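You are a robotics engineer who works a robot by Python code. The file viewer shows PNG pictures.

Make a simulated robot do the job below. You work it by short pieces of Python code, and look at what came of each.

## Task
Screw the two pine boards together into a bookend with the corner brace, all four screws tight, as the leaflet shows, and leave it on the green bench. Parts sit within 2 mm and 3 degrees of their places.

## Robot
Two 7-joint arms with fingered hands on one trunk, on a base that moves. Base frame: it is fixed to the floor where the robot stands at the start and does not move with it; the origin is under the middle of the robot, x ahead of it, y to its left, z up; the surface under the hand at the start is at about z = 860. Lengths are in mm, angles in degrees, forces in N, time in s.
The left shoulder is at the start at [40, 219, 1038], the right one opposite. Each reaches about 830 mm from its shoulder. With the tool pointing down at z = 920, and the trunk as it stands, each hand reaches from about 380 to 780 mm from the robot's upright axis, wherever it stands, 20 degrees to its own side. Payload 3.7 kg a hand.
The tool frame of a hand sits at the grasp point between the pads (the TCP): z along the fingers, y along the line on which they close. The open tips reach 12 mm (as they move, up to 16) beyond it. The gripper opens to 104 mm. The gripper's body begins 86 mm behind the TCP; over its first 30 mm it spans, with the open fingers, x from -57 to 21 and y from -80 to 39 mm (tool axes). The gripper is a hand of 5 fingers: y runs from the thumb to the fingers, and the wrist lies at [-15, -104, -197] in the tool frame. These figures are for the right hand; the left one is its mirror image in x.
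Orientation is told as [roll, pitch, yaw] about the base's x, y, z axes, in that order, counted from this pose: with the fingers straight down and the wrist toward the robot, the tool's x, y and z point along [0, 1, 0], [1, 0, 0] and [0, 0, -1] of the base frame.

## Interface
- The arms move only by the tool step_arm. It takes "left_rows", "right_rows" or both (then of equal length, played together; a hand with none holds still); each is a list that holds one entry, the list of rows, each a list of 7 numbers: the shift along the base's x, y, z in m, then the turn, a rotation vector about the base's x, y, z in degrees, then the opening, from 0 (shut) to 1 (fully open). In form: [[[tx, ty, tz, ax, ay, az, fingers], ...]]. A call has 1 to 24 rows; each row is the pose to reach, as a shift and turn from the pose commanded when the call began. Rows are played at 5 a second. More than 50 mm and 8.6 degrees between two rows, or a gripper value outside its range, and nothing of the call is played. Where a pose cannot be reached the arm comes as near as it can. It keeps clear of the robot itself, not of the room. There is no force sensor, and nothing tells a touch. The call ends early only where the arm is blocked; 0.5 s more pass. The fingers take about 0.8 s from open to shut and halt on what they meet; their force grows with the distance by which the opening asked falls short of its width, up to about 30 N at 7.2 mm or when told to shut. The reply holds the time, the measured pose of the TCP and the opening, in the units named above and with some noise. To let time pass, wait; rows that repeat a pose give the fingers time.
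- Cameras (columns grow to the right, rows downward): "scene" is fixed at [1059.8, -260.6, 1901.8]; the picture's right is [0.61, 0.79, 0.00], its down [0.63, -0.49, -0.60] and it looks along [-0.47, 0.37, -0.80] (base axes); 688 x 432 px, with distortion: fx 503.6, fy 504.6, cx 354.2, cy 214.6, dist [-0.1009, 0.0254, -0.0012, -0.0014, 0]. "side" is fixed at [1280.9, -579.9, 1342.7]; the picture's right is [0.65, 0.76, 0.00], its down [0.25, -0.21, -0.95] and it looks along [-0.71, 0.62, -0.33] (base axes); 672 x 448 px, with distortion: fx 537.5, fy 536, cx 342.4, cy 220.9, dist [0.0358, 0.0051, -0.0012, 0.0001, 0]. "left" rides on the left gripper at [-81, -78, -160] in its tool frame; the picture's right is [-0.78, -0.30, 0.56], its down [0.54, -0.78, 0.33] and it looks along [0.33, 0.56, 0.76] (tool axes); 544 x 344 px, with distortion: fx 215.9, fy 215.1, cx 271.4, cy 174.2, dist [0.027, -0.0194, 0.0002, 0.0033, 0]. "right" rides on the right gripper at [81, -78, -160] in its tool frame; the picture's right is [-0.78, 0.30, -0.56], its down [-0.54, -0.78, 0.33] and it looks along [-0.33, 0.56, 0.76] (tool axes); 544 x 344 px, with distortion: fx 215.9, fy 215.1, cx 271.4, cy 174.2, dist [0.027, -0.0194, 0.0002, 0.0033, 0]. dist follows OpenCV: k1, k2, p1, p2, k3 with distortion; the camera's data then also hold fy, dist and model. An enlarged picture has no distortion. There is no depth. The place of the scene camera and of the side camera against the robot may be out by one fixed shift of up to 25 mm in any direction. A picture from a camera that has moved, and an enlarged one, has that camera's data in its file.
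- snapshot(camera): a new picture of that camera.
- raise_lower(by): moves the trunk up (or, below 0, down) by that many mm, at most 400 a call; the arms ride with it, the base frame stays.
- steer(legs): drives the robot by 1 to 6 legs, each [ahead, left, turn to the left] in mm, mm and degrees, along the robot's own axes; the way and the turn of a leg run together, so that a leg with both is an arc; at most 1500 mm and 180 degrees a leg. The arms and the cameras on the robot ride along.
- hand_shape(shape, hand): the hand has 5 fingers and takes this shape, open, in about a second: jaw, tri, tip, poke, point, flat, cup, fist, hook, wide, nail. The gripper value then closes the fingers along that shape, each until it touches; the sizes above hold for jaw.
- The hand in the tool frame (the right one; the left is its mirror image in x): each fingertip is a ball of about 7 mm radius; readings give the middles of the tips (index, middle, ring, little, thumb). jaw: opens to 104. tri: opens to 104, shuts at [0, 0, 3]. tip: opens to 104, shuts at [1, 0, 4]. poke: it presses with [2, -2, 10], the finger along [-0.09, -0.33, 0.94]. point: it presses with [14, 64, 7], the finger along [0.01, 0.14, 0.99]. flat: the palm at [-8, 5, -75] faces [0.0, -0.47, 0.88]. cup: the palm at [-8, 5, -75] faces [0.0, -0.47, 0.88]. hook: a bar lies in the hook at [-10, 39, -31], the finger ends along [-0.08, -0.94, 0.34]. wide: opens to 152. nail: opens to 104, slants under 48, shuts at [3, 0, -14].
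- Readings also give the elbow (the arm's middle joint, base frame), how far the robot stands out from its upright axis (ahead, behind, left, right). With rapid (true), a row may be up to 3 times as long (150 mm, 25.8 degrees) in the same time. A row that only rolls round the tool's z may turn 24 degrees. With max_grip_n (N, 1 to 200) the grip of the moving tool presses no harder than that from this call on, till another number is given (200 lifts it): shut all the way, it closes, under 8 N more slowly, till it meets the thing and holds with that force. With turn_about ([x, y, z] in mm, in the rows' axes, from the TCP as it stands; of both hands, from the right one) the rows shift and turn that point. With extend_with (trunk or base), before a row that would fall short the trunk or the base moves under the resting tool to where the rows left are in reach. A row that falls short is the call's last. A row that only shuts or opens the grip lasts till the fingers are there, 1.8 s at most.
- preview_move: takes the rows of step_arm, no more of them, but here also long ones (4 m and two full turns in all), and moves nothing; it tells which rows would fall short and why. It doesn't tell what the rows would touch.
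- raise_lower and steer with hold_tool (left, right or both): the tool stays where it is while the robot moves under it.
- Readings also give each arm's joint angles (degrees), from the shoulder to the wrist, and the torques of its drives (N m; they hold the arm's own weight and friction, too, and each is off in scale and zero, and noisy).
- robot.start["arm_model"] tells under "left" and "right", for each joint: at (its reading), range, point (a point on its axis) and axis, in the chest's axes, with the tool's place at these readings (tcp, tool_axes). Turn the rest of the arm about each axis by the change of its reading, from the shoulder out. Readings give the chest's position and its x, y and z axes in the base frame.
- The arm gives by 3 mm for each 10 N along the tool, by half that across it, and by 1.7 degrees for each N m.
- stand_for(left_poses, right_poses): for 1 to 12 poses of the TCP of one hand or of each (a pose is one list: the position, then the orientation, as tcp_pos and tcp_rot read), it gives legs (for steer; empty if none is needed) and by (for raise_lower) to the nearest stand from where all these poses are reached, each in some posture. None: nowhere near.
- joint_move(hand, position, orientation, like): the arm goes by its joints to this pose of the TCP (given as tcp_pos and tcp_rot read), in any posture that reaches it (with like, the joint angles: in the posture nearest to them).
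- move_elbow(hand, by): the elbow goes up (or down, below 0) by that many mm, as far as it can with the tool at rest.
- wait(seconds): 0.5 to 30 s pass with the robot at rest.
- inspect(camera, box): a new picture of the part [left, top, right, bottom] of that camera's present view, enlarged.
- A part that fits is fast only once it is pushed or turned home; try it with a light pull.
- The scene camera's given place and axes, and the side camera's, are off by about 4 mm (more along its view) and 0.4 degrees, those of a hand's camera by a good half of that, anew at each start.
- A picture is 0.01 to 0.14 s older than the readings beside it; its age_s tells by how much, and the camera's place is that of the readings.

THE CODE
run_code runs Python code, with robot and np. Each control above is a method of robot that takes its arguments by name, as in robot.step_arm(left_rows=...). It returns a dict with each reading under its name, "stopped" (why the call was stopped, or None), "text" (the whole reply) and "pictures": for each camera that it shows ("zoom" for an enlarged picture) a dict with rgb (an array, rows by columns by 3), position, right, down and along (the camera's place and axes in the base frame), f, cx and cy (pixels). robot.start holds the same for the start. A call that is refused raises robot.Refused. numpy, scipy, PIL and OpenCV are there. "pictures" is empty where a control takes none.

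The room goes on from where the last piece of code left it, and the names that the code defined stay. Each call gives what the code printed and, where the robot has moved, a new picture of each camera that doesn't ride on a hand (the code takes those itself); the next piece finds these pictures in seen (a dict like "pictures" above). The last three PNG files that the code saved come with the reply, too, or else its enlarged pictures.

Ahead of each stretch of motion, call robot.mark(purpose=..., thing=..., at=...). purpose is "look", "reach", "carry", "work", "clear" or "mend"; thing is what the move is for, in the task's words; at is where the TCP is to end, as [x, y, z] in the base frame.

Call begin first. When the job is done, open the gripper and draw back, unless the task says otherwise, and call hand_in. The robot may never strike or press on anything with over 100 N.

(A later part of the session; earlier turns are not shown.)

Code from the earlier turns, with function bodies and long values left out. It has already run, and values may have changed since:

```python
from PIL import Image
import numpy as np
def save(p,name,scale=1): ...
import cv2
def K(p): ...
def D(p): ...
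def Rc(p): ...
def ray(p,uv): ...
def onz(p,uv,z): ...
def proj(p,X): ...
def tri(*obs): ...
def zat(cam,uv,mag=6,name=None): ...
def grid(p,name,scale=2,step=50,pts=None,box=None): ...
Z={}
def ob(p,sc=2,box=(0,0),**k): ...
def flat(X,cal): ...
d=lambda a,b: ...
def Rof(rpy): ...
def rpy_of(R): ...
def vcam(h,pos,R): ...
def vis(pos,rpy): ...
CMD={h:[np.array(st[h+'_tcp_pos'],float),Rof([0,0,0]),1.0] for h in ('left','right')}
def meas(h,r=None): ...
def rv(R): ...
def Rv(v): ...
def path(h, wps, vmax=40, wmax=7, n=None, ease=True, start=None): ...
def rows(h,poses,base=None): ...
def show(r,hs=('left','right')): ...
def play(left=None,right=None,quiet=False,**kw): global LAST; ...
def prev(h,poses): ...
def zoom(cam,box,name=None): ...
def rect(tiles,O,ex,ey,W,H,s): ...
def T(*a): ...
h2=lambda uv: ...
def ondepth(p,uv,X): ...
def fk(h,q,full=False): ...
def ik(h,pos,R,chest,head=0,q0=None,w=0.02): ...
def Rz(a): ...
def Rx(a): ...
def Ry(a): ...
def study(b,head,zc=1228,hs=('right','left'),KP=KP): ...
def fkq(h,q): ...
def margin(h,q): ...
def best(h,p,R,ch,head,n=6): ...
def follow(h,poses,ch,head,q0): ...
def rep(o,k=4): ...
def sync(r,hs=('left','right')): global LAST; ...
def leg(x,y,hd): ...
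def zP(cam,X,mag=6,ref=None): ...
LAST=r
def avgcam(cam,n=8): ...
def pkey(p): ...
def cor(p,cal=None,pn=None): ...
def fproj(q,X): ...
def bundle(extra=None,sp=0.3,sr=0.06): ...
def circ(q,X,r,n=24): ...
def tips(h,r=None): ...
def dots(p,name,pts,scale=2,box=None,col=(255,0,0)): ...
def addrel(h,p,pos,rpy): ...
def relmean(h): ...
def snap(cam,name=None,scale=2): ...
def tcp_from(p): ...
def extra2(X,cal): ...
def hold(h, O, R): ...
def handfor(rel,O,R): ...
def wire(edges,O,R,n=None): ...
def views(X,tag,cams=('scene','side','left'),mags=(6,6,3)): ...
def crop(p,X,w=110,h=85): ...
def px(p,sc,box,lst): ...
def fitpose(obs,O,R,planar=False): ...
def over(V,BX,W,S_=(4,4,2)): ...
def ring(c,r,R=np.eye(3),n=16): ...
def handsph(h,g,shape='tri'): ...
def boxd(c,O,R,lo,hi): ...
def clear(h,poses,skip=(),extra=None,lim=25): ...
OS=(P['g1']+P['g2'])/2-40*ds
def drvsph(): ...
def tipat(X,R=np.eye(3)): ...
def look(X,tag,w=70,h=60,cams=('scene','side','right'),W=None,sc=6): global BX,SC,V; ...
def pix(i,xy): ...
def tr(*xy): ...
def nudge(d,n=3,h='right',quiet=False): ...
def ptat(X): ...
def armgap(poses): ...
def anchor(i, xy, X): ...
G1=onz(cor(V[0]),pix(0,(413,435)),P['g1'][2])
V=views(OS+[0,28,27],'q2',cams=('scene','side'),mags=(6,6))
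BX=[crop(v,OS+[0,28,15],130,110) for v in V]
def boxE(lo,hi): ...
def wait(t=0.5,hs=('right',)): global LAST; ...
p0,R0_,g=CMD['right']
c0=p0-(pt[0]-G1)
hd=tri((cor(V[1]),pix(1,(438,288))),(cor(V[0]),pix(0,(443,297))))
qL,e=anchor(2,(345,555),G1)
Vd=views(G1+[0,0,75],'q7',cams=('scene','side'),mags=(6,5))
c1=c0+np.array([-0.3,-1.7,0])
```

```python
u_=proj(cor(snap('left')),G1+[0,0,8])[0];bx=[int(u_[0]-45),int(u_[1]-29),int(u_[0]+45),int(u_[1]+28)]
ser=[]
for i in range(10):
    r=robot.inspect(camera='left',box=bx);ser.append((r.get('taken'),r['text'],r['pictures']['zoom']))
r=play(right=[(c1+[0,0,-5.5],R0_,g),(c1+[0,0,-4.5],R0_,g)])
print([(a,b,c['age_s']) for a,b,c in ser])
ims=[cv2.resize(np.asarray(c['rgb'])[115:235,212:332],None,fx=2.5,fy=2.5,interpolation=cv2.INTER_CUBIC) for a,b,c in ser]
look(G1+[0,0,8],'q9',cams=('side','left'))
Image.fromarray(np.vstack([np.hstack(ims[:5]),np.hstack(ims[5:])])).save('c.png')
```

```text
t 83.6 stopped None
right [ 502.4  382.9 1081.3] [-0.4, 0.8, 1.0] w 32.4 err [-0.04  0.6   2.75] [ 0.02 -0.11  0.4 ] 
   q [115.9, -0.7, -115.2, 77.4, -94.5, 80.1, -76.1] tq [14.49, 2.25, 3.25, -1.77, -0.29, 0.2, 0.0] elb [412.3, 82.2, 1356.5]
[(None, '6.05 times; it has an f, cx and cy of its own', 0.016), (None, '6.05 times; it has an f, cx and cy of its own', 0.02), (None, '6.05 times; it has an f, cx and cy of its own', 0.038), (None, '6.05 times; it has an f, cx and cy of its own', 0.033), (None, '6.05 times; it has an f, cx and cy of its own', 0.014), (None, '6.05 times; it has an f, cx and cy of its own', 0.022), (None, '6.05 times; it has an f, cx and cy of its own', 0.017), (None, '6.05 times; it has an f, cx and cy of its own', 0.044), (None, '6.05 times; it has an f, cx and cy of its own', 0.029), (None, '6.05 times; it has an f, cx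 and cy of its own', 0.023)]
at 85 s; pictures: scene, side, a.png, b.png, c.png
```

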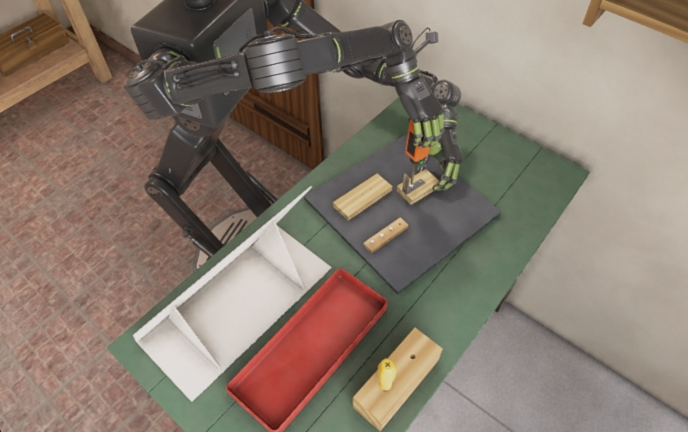

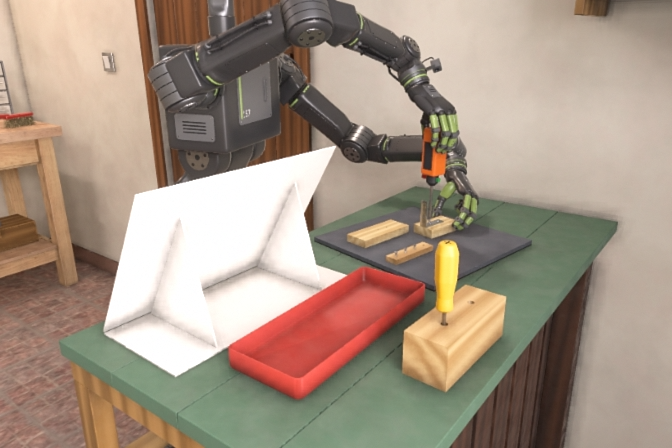

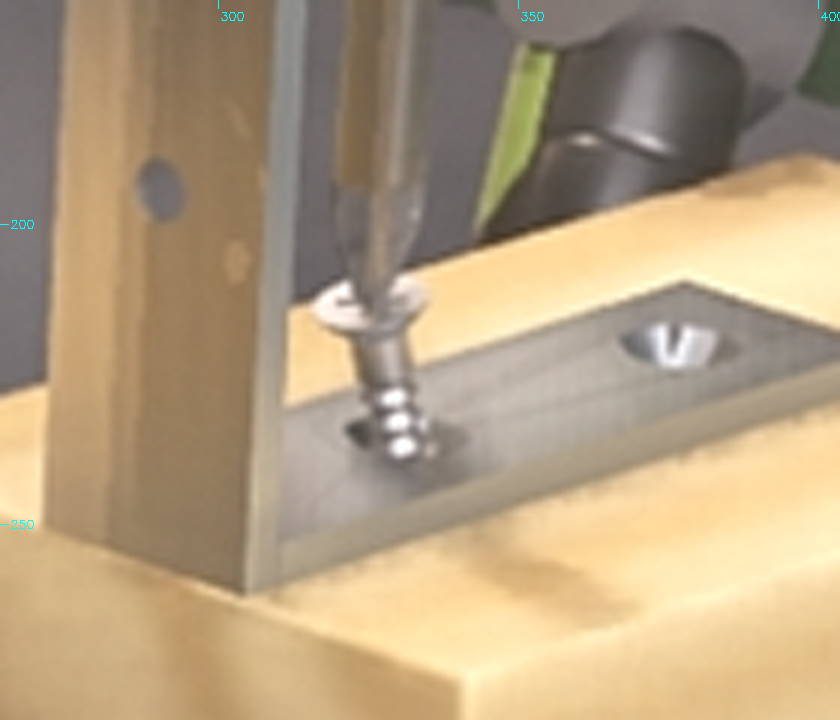

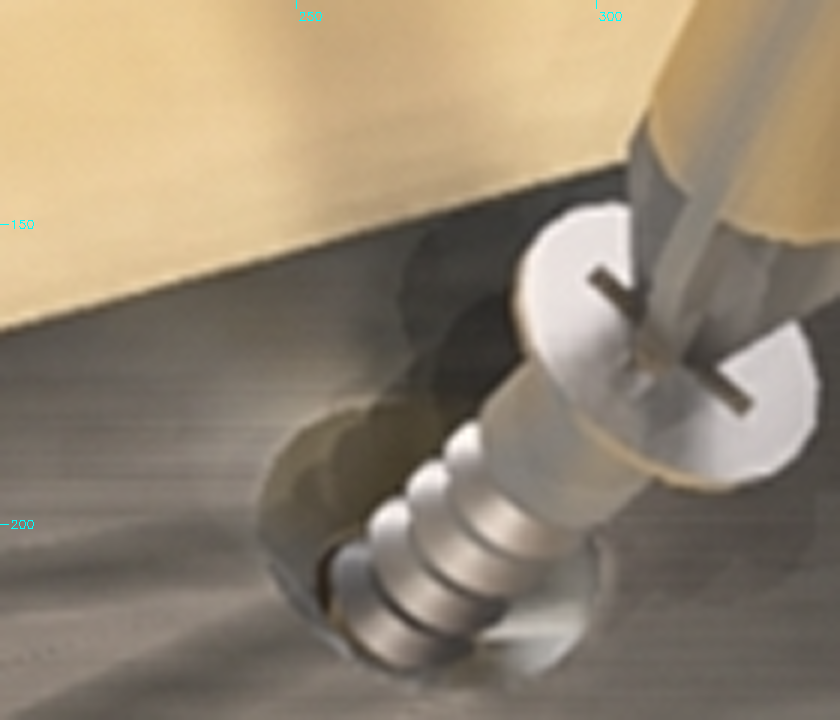

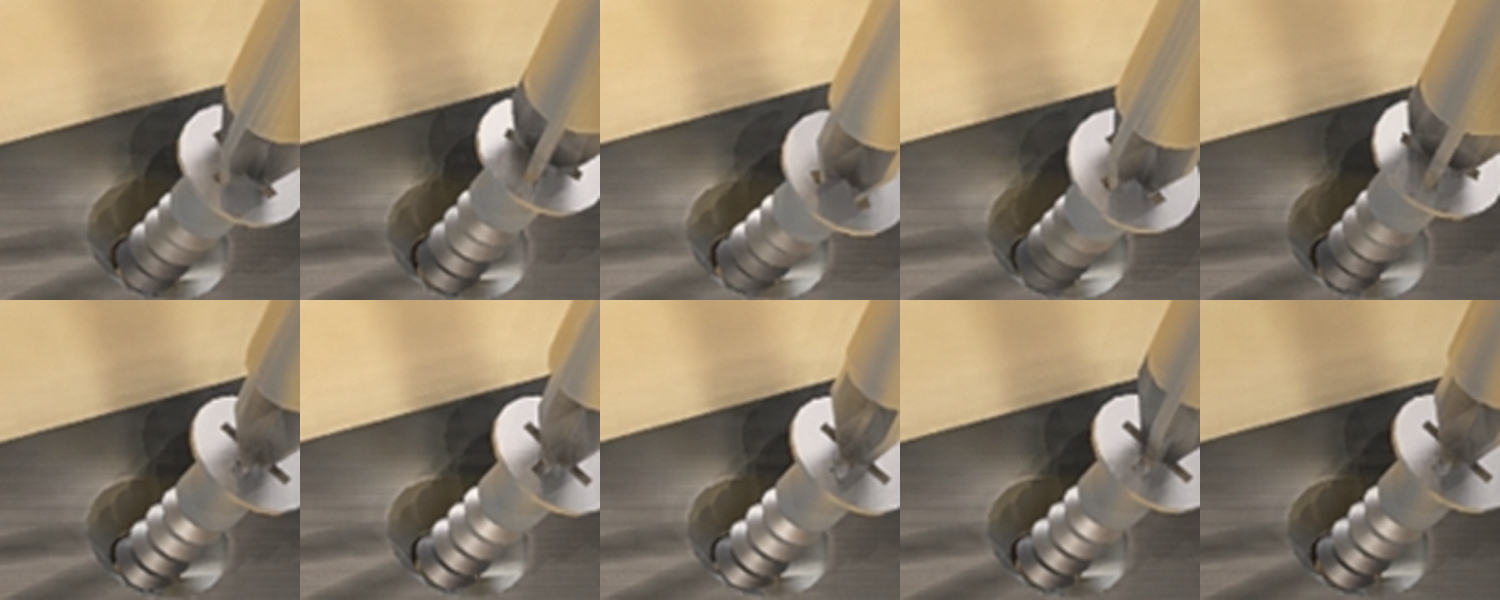

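```python
robot.mark(purpose='mend',thing='first screw',at=(c0+[0,0,-15]).tolist())
r=play(right=[(c1+[0,0,-2.5],R0_,g),(c1+[0,0,-1.2],R0_,g)])
look(G1+[0,0,8],'q10',cams=('scene','side','left'))
```

```text
t 85.5 stopped None
right [ 501.2  382.4 1085. ] [-0.5, 0.9, 1.0] w 32.4 err [-1.24  0.1   3.15] [-0.09 -0.01  0.4 ] 
   q [116.1, -0.5, -115.1, 77.8, -94.4, 80.2, -76.0] tq [18.25, 2.87, 4.84, -3.05, -1.0, 0.17, 0.04] elb [410.0, 79.7, 1354.0]
at 86 s; pictures: scene, side, a.png, b.png, c.png
```

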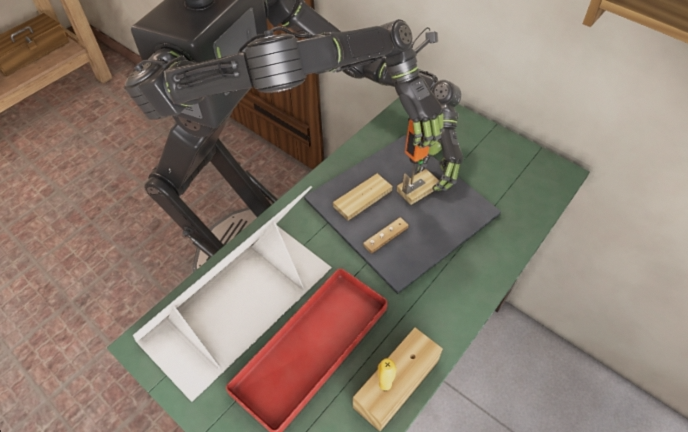

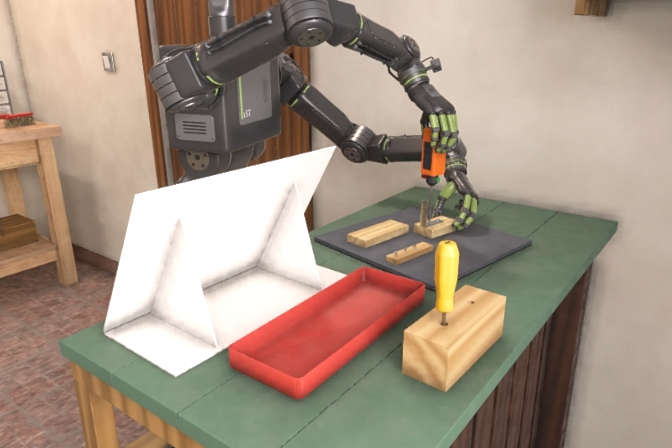

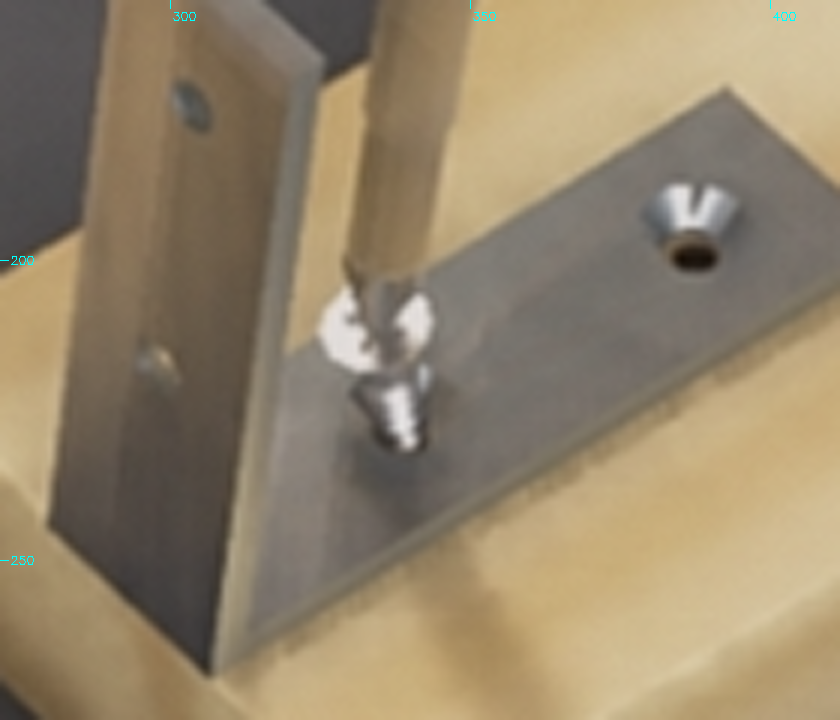

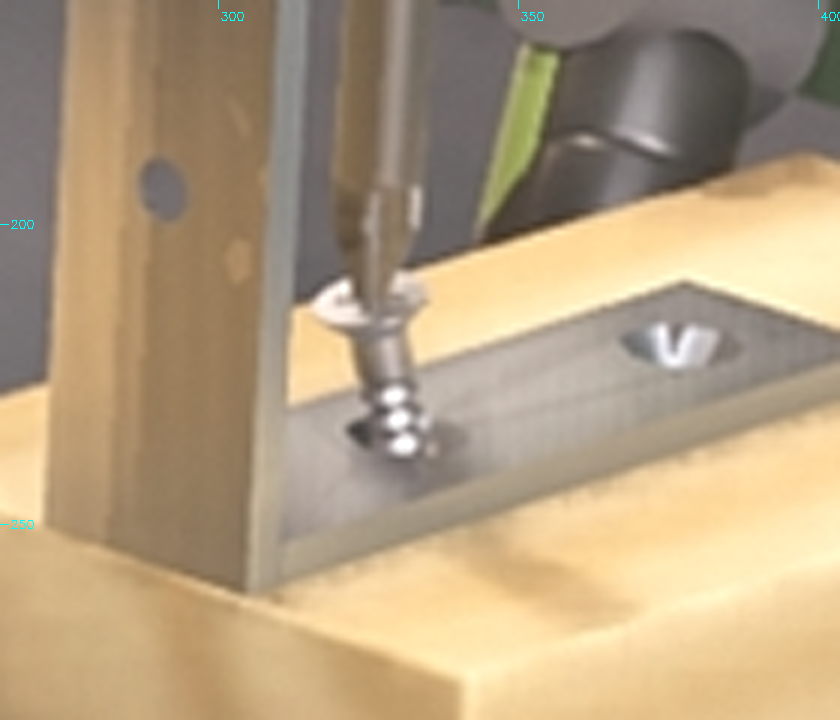

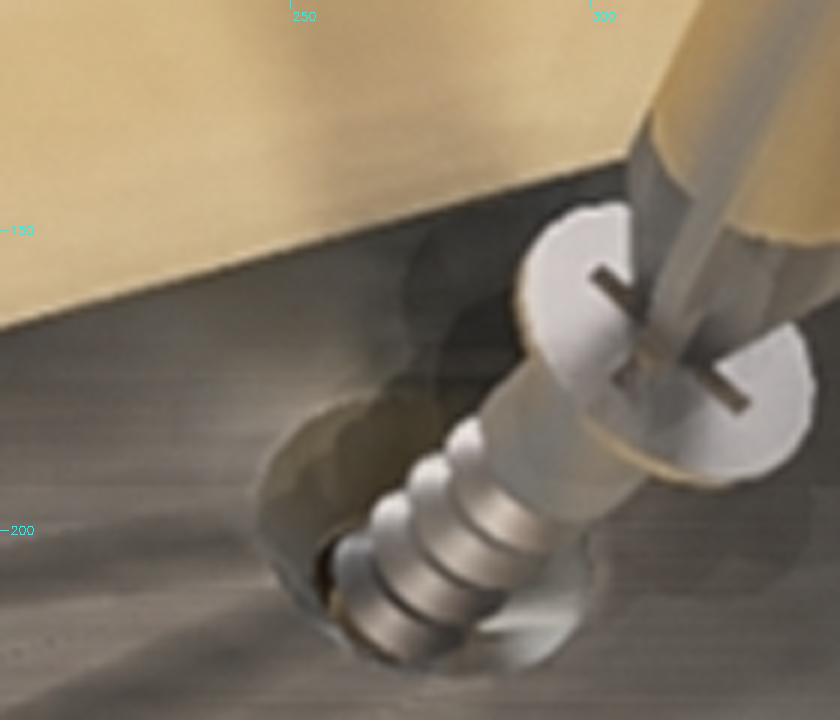

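```python
hd=tr((377,325),(371,299),(665,342));print('head',hd, tr((377,325),(371,299)))
bh=tr((398,396),(407,437));print('brace hole',bh,'hole2',tr((692,217),(681,346)))
print('heel',tr((213,679),(248,592)),'toe',tr((727,87),(686,281)))
print('pilot2',onz(cor(V[0]),pix(0,(695,258)),894.3))
V=views(OS+[0,28,27],'q11',cams=('scene','side'),mags=(6,6));BX=[crop(v,OS+[0,40,5],130,110) for v in V];SC=4
over(V,BX,None)
Z['L8']=zP('left',OS+[0,45,0],3);grid(Z['L8'],'c.png')
```

```text
head (array([499.09, 372.49, 906.69]), [0.5, 0.5, 0.7]) (array([500.01, 371.96, 907.36]), [0.0, 0.0])
brace hole (array([500.13, 375.72, 896.75]), [0.4, 0.4]) hole2 (array([500.58, 403.87, 896.91]), [0.2, 0.2])
heel (array([510.31, 348.53, 894.85]), [0.0, 0.0]) toe (array([492.9, 414. , 897.3]), [0.0, 0.0])
pilot2 [501.92 402.97 894.3 ]
at 86 s; pictures: a.png, b.png, c.png
```

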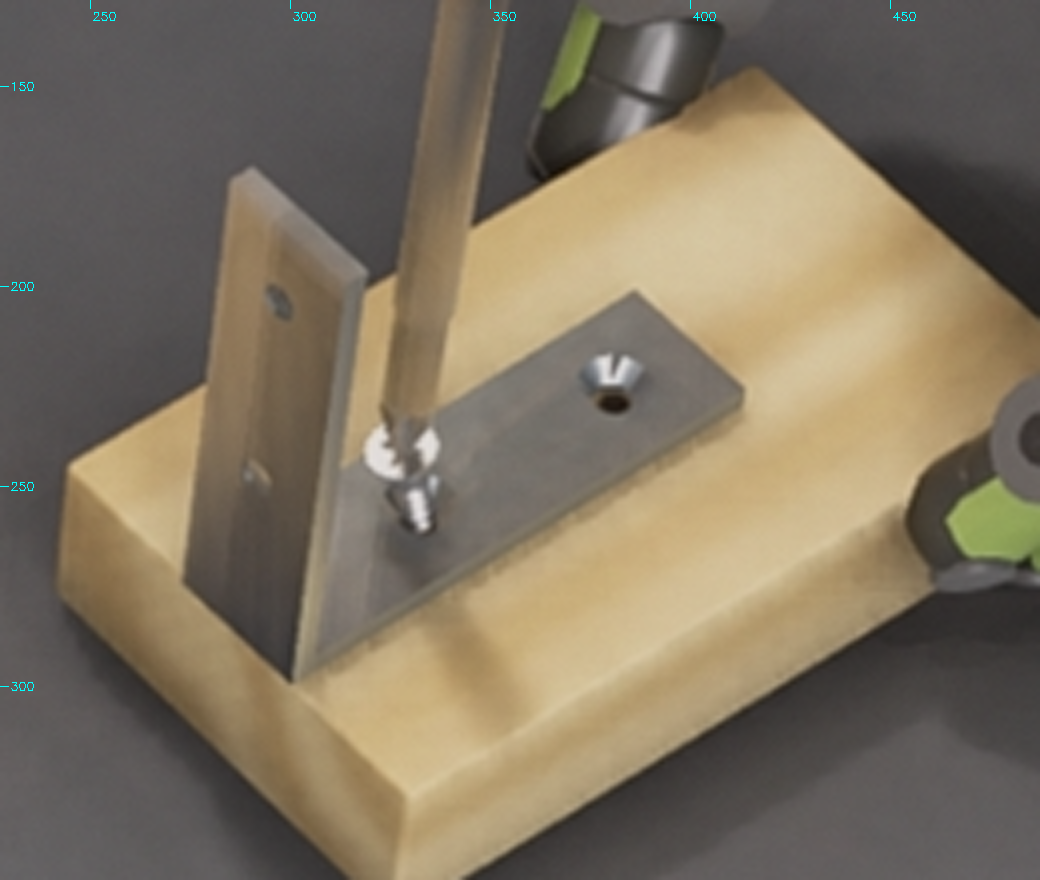

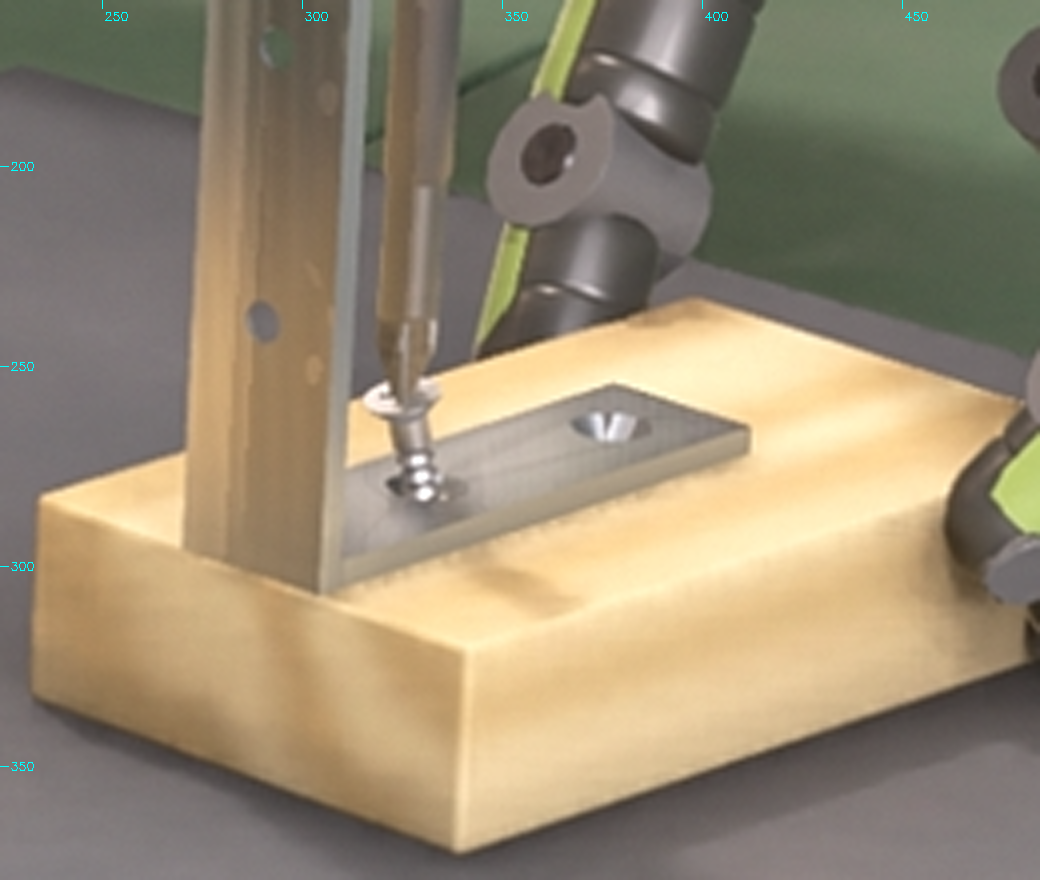

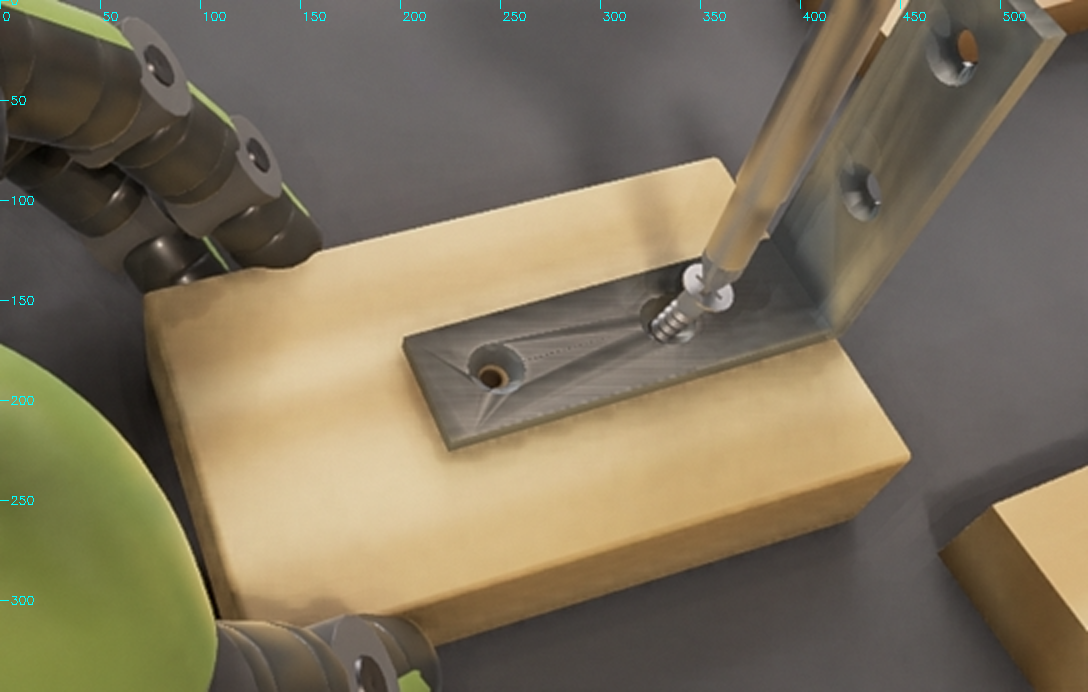

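```python
G1=np.array([501.4,375.0,894.3])
p0,R0_,g=CMD['right']
r=play(right=[(p0+[0.3,0.7,-0.6],R0_,g),(p0+[0.7,1.6,-0.6],R0_,g),(p0+[1.2,2.6,-0.6],R0_,g),(p0+[1.2,2.6,-0.6],R0_,g)])
look(G1+[0,0,8],'q12',cams=('scene','side','left'))
```

```text
t 86.5 stopped None
right [ 502.   386.7 1085. ] [-0.4, 0.9, 1.0] w 32.4 err [-1.64  1.8   3.75] [ 0.01 -0.01  0.4 ] 
   q [115.8, -1.0, -115.1, 76.8, -94.5, 80.1, -76.5] tq [17.86, 2.13, 4.87, -3.67, -1.08, 0.2, -0.03] elb [413.0, 81.6, 1358.0]
at 86 s; pictures: scene, side, a.png, b.png, c.png
```

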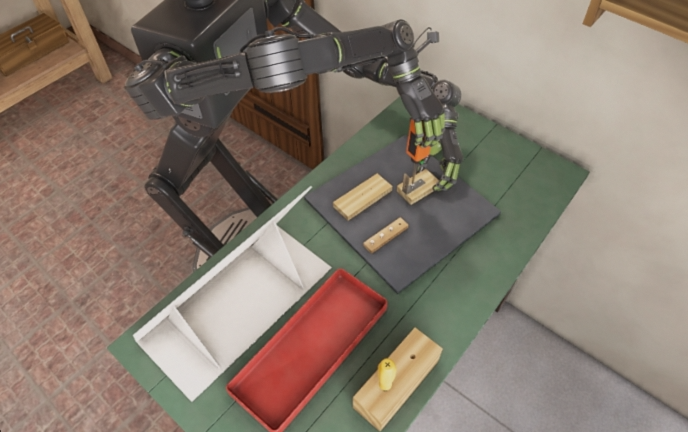

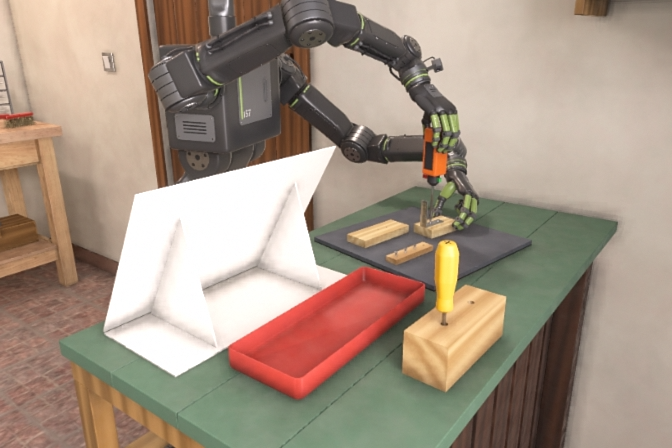

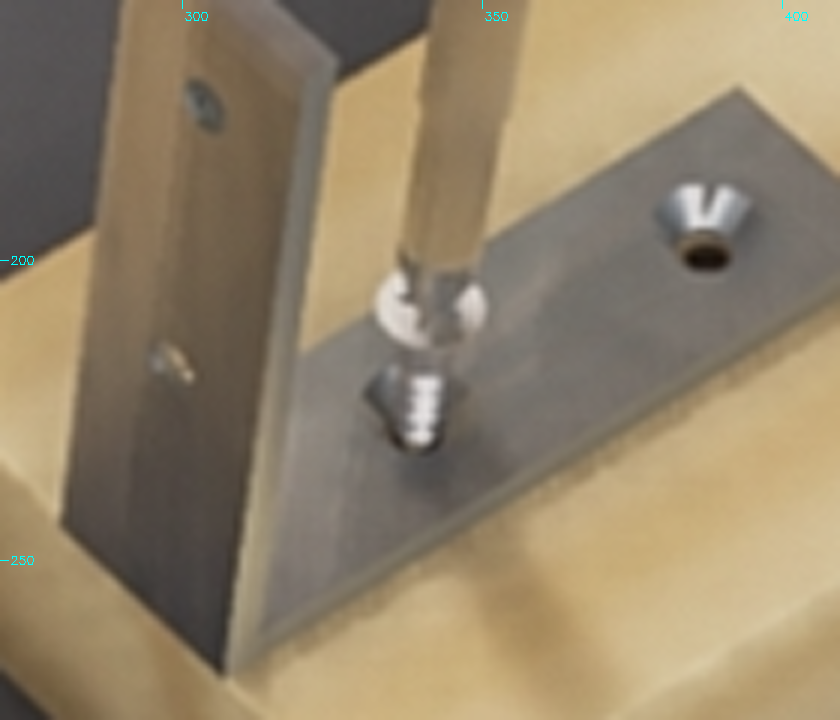

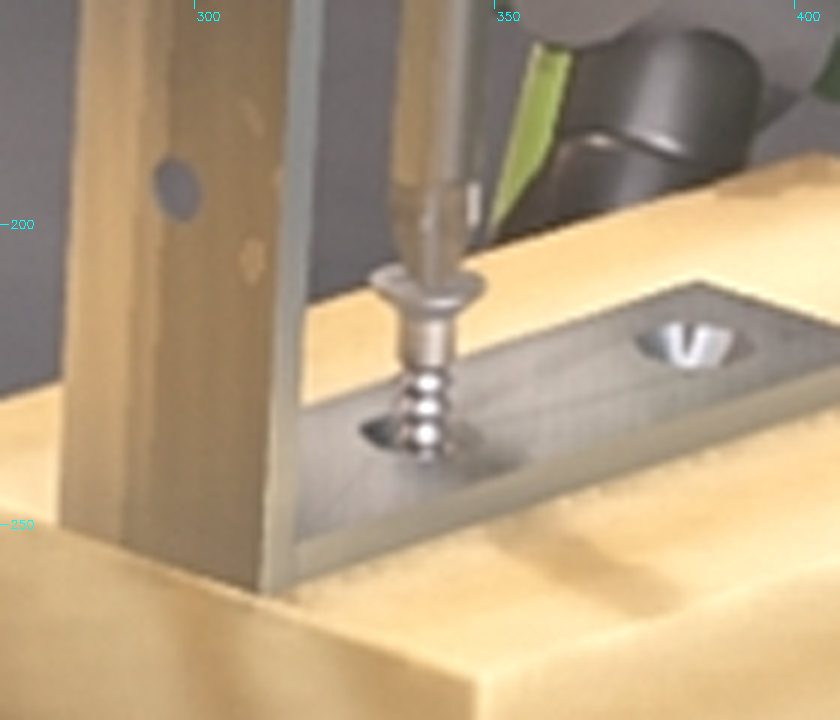

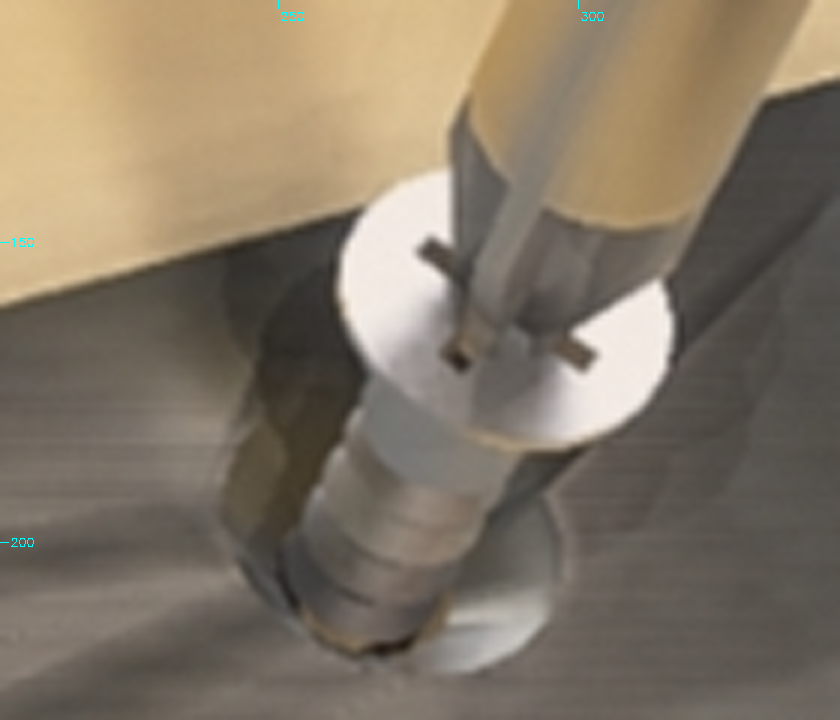

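```python
wait(0.6)
look(G1+[0,0,8],'q13',cams=('scene','side','left'),W=np.array([G1+[0,0,z_] for z_ in np.arange(0,30,1.)]))
```

```text
t 87.1 stopped None
right [ 501.9  386.8 1084.9] [-0.4, 0.9, 1.0] w 32.4 err [-1.74  1.9   3.65] [ 0.01 -0.01  0.4 ] 
   q [115.8, -1.0, -115.1, 76.8, -94.5, 80.1, -76.5] tq [18.43, 2.65, 5.01, -3.33, -1.04, 0.3, 0.0] elb [413.0, 81.6, 1358.0]
at 87 s; pictures: scene, side, a.png, b.png, c.png
```

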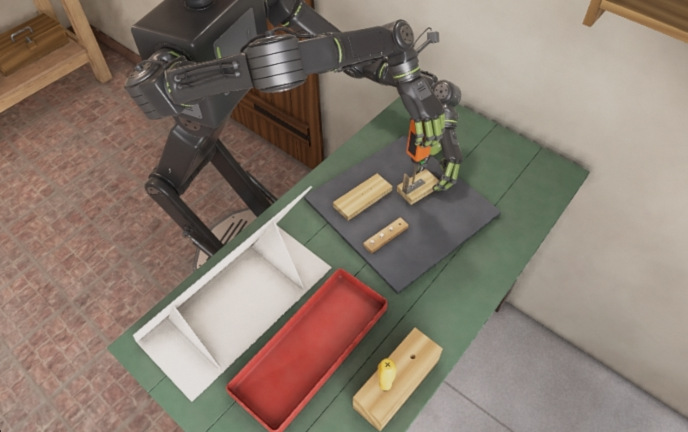

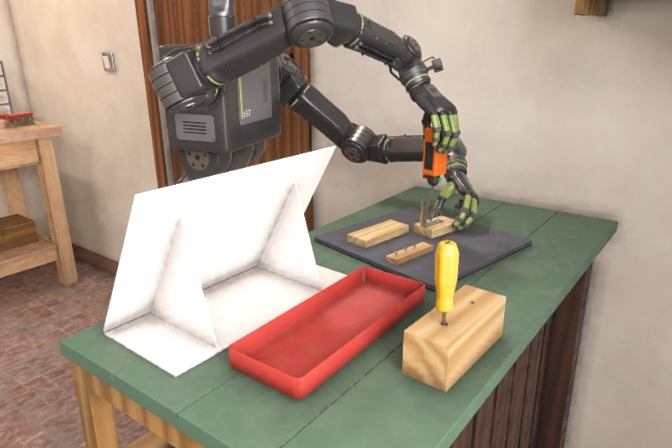

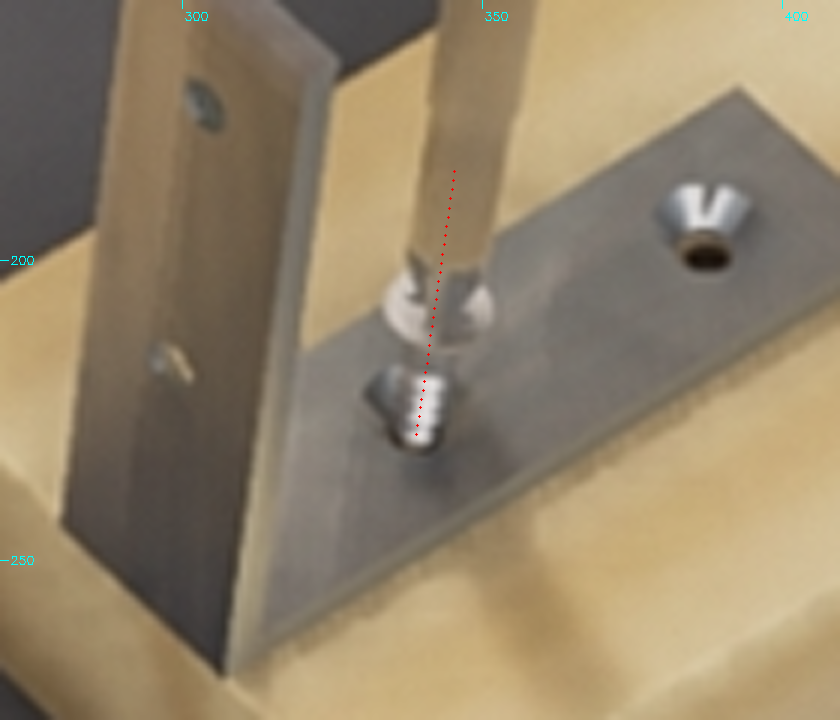

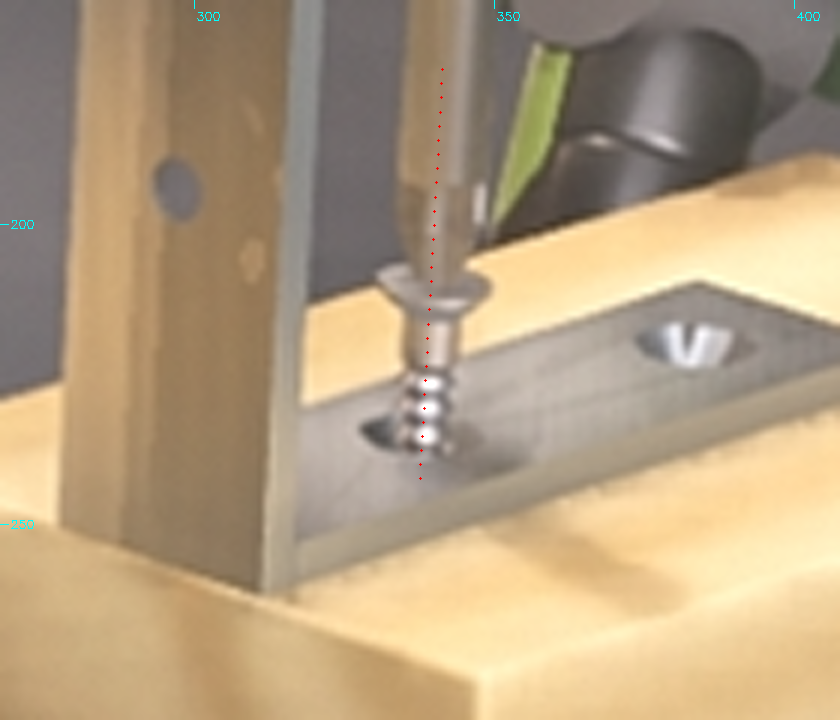

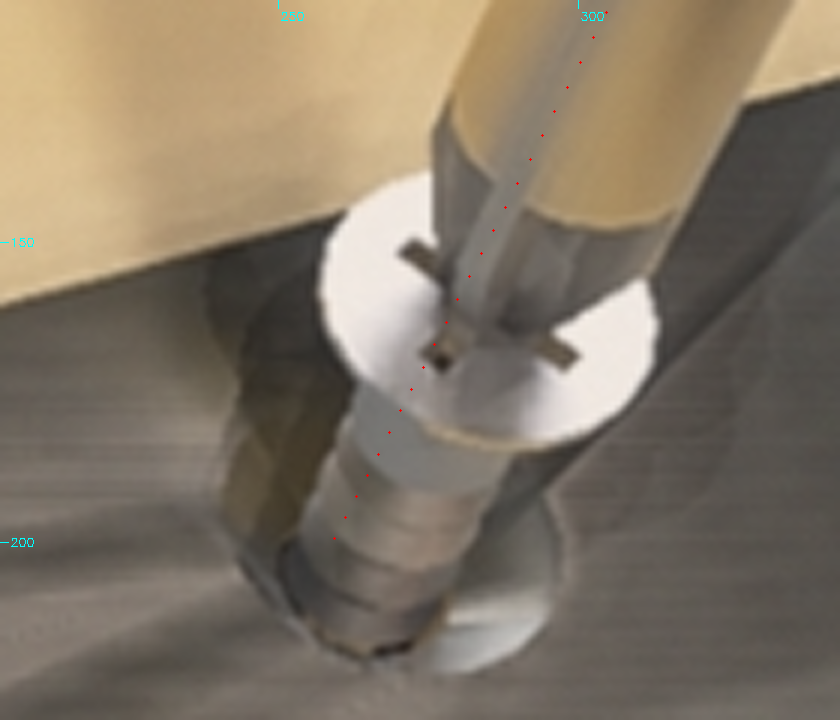

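```python
p0,R0_,g=CMD['right'];c2=p0+np.array([-0.2,-0.25,0])
robot.mark(purpose='work',thing='first screw',at=(c2+[0,0,-13]).tolist())
r=play(right=[(c2+[0,0,z_],R0_,g) for z_ in (-1.2,-4.5,-7.5,-7.5,-7.5,-7.5,-2.5)])
look(G1+[0,0,8],'q14',cams=('scene','side','left'),W=np.array([G1+[0,0,z_] for z_ in np.arange(0,30,1.)]))
```

```text
t 88.8 stopped None
right [ 503.5  386.9 1080.8] [-0.5, 0.9, 1.0] w 32.1 err [0.06 2.25 2.05] [-0.09 -0.01  0.4 ] 
   q [115.6, -1.1, -115.1, 76.5, -94.6, 80.1, -76.5] tq [17.38, 1.93, 4.46, -2.77, -0.88, 0.33, 0.03] elb [410.8, 81.7, 1356.2]
at 89 s; pictures: scene, side, a.png, b.png, c.png
```

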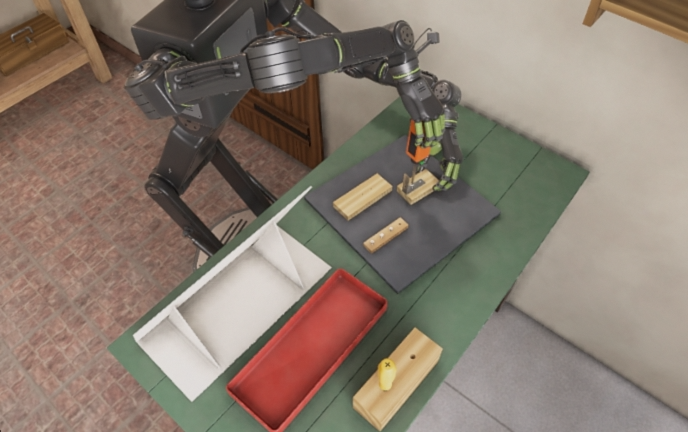

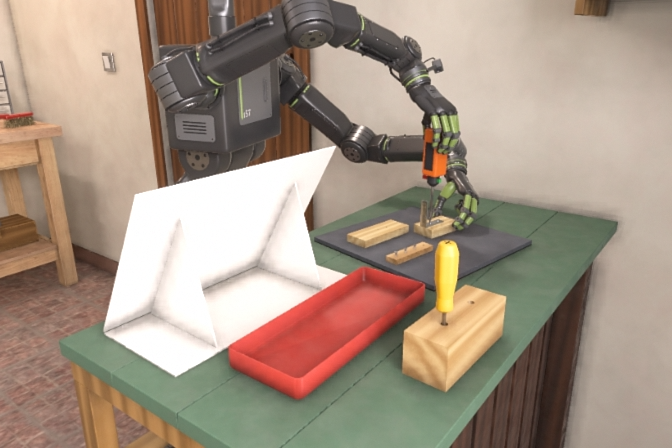

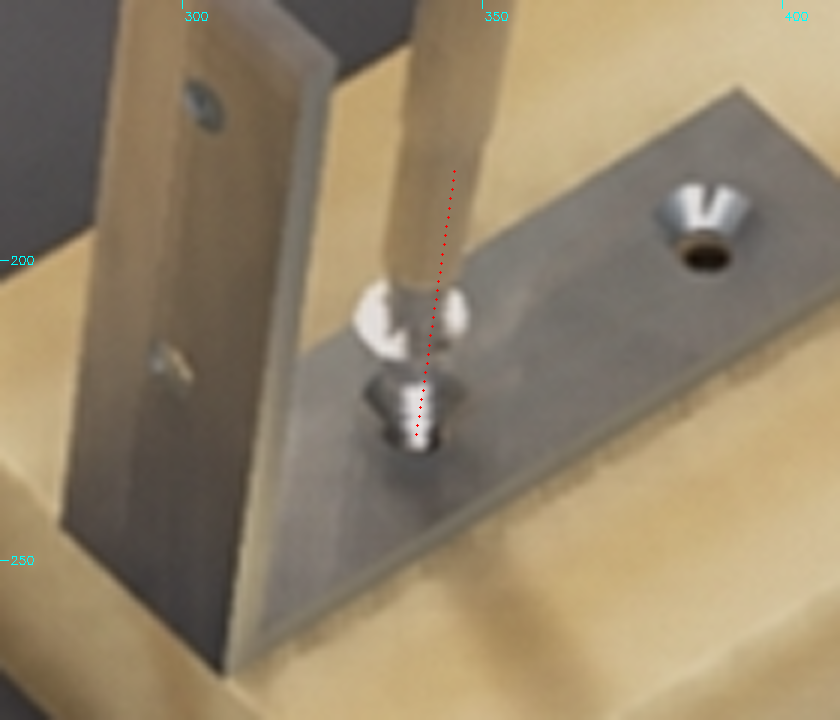

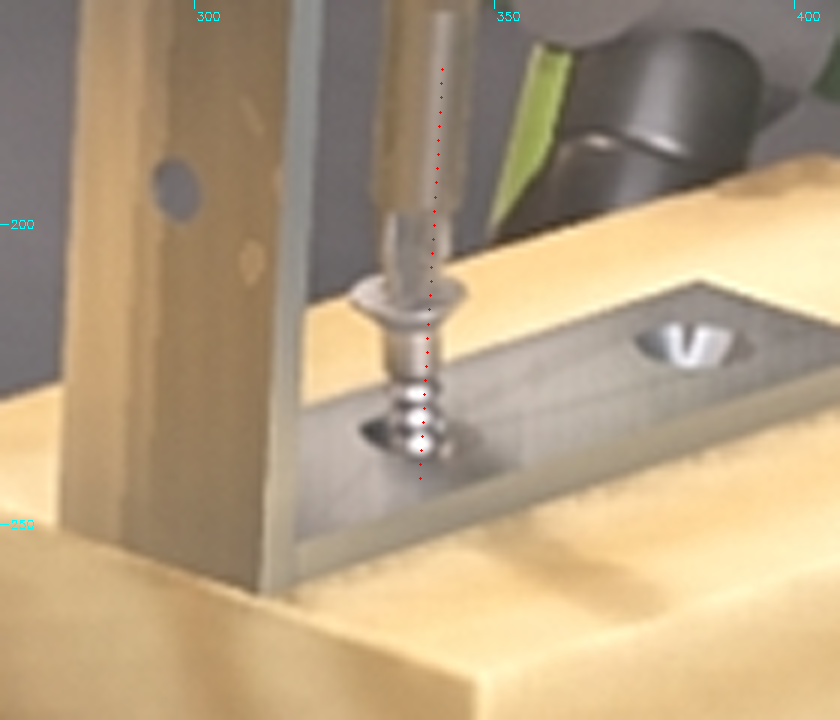

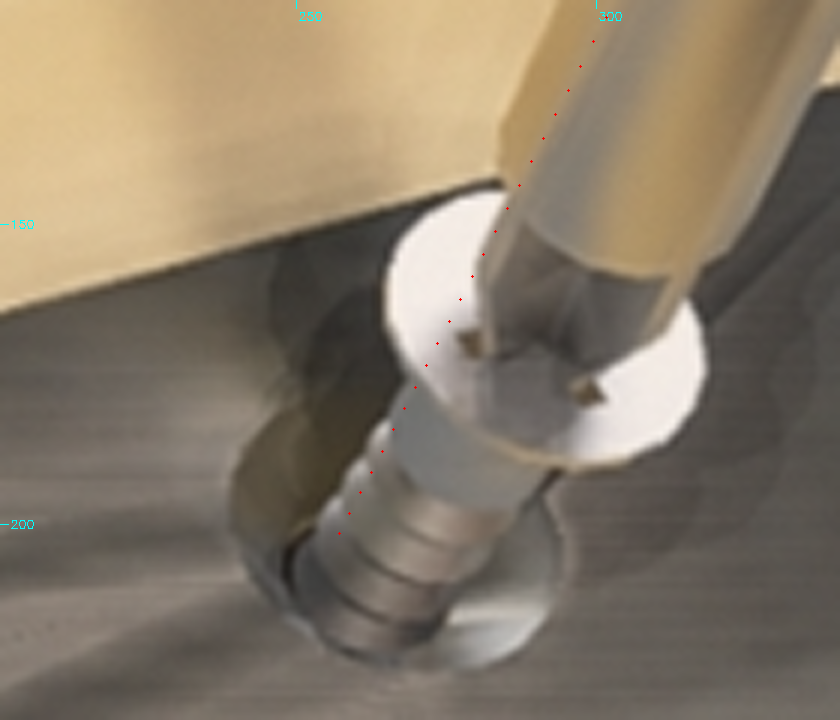

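```python
robot.mark(purpose='mend',thing='direction slide of the power screwdriver',at=[512,378,1022])
pR=c2+np.array([0,0,13.])
paR=path('right',[(pR,R0_,0)],n=5)
pL,RL_,_=CMD['left']
Rsw=Rof([-66,0,0])
pre=np.array([508,425,1030.])
paL=[(pL,RL_,g_) for g_ in (0.4,0.52,0.62,0.72)]
paL+=path('left',[(pL+[0,22,35],RL_,0.8),(pre,Rsw,0.9)],vmax=28,start=(pL,RL_,0.72))
def gap2(pl,pr,shape='tri'):
    m=(1e9,)
    for i in range(max(len(pl),len(pr))):
        p,R,g=pl[min(i,len(pl)-1)];a=handsph('left',max(g,0.5),shape);a=np.c_[p+a[:,:3]@R.T,a[:,3]]
        p,R,g=pr[min(i,len(pr)-1)];b=np.vstack([handsph('right',0.4,'jaw'),drvsph()]);b=np.c_[p+b[:,:3]@R.T,b[:,3]]
        dd=np.linalg.norm(a[:,None,:3]-b[None,:,:3],axis=2)-a[:,None,3]-b[None,:,3];k=np.unravel_index(dd.argmin(),dd.shape)
        m=min(m,(round(dd.min(),1),i,k))
    print('gap',m)
DRV=np.array([[0,0,z_,r_] for z_,r_ in ((1,2),(20,3.5),(40,3.5),(60,3.5),(80,4),(100,15),(128,25),(160,25),(195,25))],float)
gap2(paL,paR);gap2([(np.array([512,378,1022.]),Rsw,0.9)],paR[-1:]);clear('left',paL[4:])
r=play(left=paL,right=paR);print(r['left_fingertips'])
wait(0.5,('left','right'))
V=views(np.array([495,380,1020.]),'w1',cams=('scene','side','left'),mags=(6,6,2.5))
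for v,f in zip(V,('a.png','b.png','c.png')): grid(v,f)
```

```text
gap (np.float64(37.4), 11, (np.int64(0), np.int64(31)))
gap (np.float64(19.2), 0, (np.int64(0), np.int64(31)))
clearance left {'mat': (7.2, 0, [9.0, 45.4150890164296, 4.0]), 'table': (15.0, 0, [9.0, 45.4150890164296, 4.0]), 'short': (9.0, 0, [-0.0, -46.4150890164296, 2.0])}
t 92.4 stopped None
left [ 507.4  425.9 1031. ] [-66.1, 0.0, -0.1] w 93.1 err [-0.6  0.9  1. ] [-0.1  0.  -0.1] 
   q [49.5, 15.3, -17.2, 59.5, 90.5, -79.2, 5.3] tq [11.9, 0.81, 2.57, 4.53, 0.74, 0.55, -0.17] elb [135.8, 493.5, 1038.9]
right [ 501.8  384.6 1096.3] [-0.4, 0.8, 1.0] w 32.1 err [-1.64 -0.05  2.05] [ 0.02 -0.11  0.4 ] 
   q [117.0, -0.6, -114.2, 76.6, -93.7, 81.1, -77.6] tq [18.23, 2.62, 4.8, -3.68, -1.04, 0.26, -0.04] elb [412.2, 80.2, 1364.3]
[[-9.6, 54.2, 4.6], [8.0, 54.0, 4.2], [25.7, -8.1, -55.8], [35.9, -8.4, -61.9], [-0.1, -55.1, 3.3]]
t 92.9 stopped None
left [ 507.5  425.8 1031.2] [-66.1, 0.0, -0.1] w 93.1 err [-0.5  0.8  1.2] [-0.1  0.  -0.1] 
   q [49.5, 15.3, -17.2, 59.5, 90.5, -79.2, 5.3] tq [11.7, 0.9, 3.06, 4.7, 0.72, 0.45, -0.13] elb [135.8, 493.5, 1038.9]
right [ 501.8  384.7 1096.3] [-0.4, 0.8, 1.0] w 32.1 err [-1.64  0.05  2.05] [ 0.02 -0.11  0.4 ] 
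   q [117.0, -0.6, -114.2, 76.6, -93.7, 81.1, -77.6] tq [18.19, 2.75, 4.86, -3.44, -1.02, 0.28, -0.02] elb [412.2, 80.2, 1364.3]
at 93 s; pictures: scene, side, a.png, b.png, c.png
```

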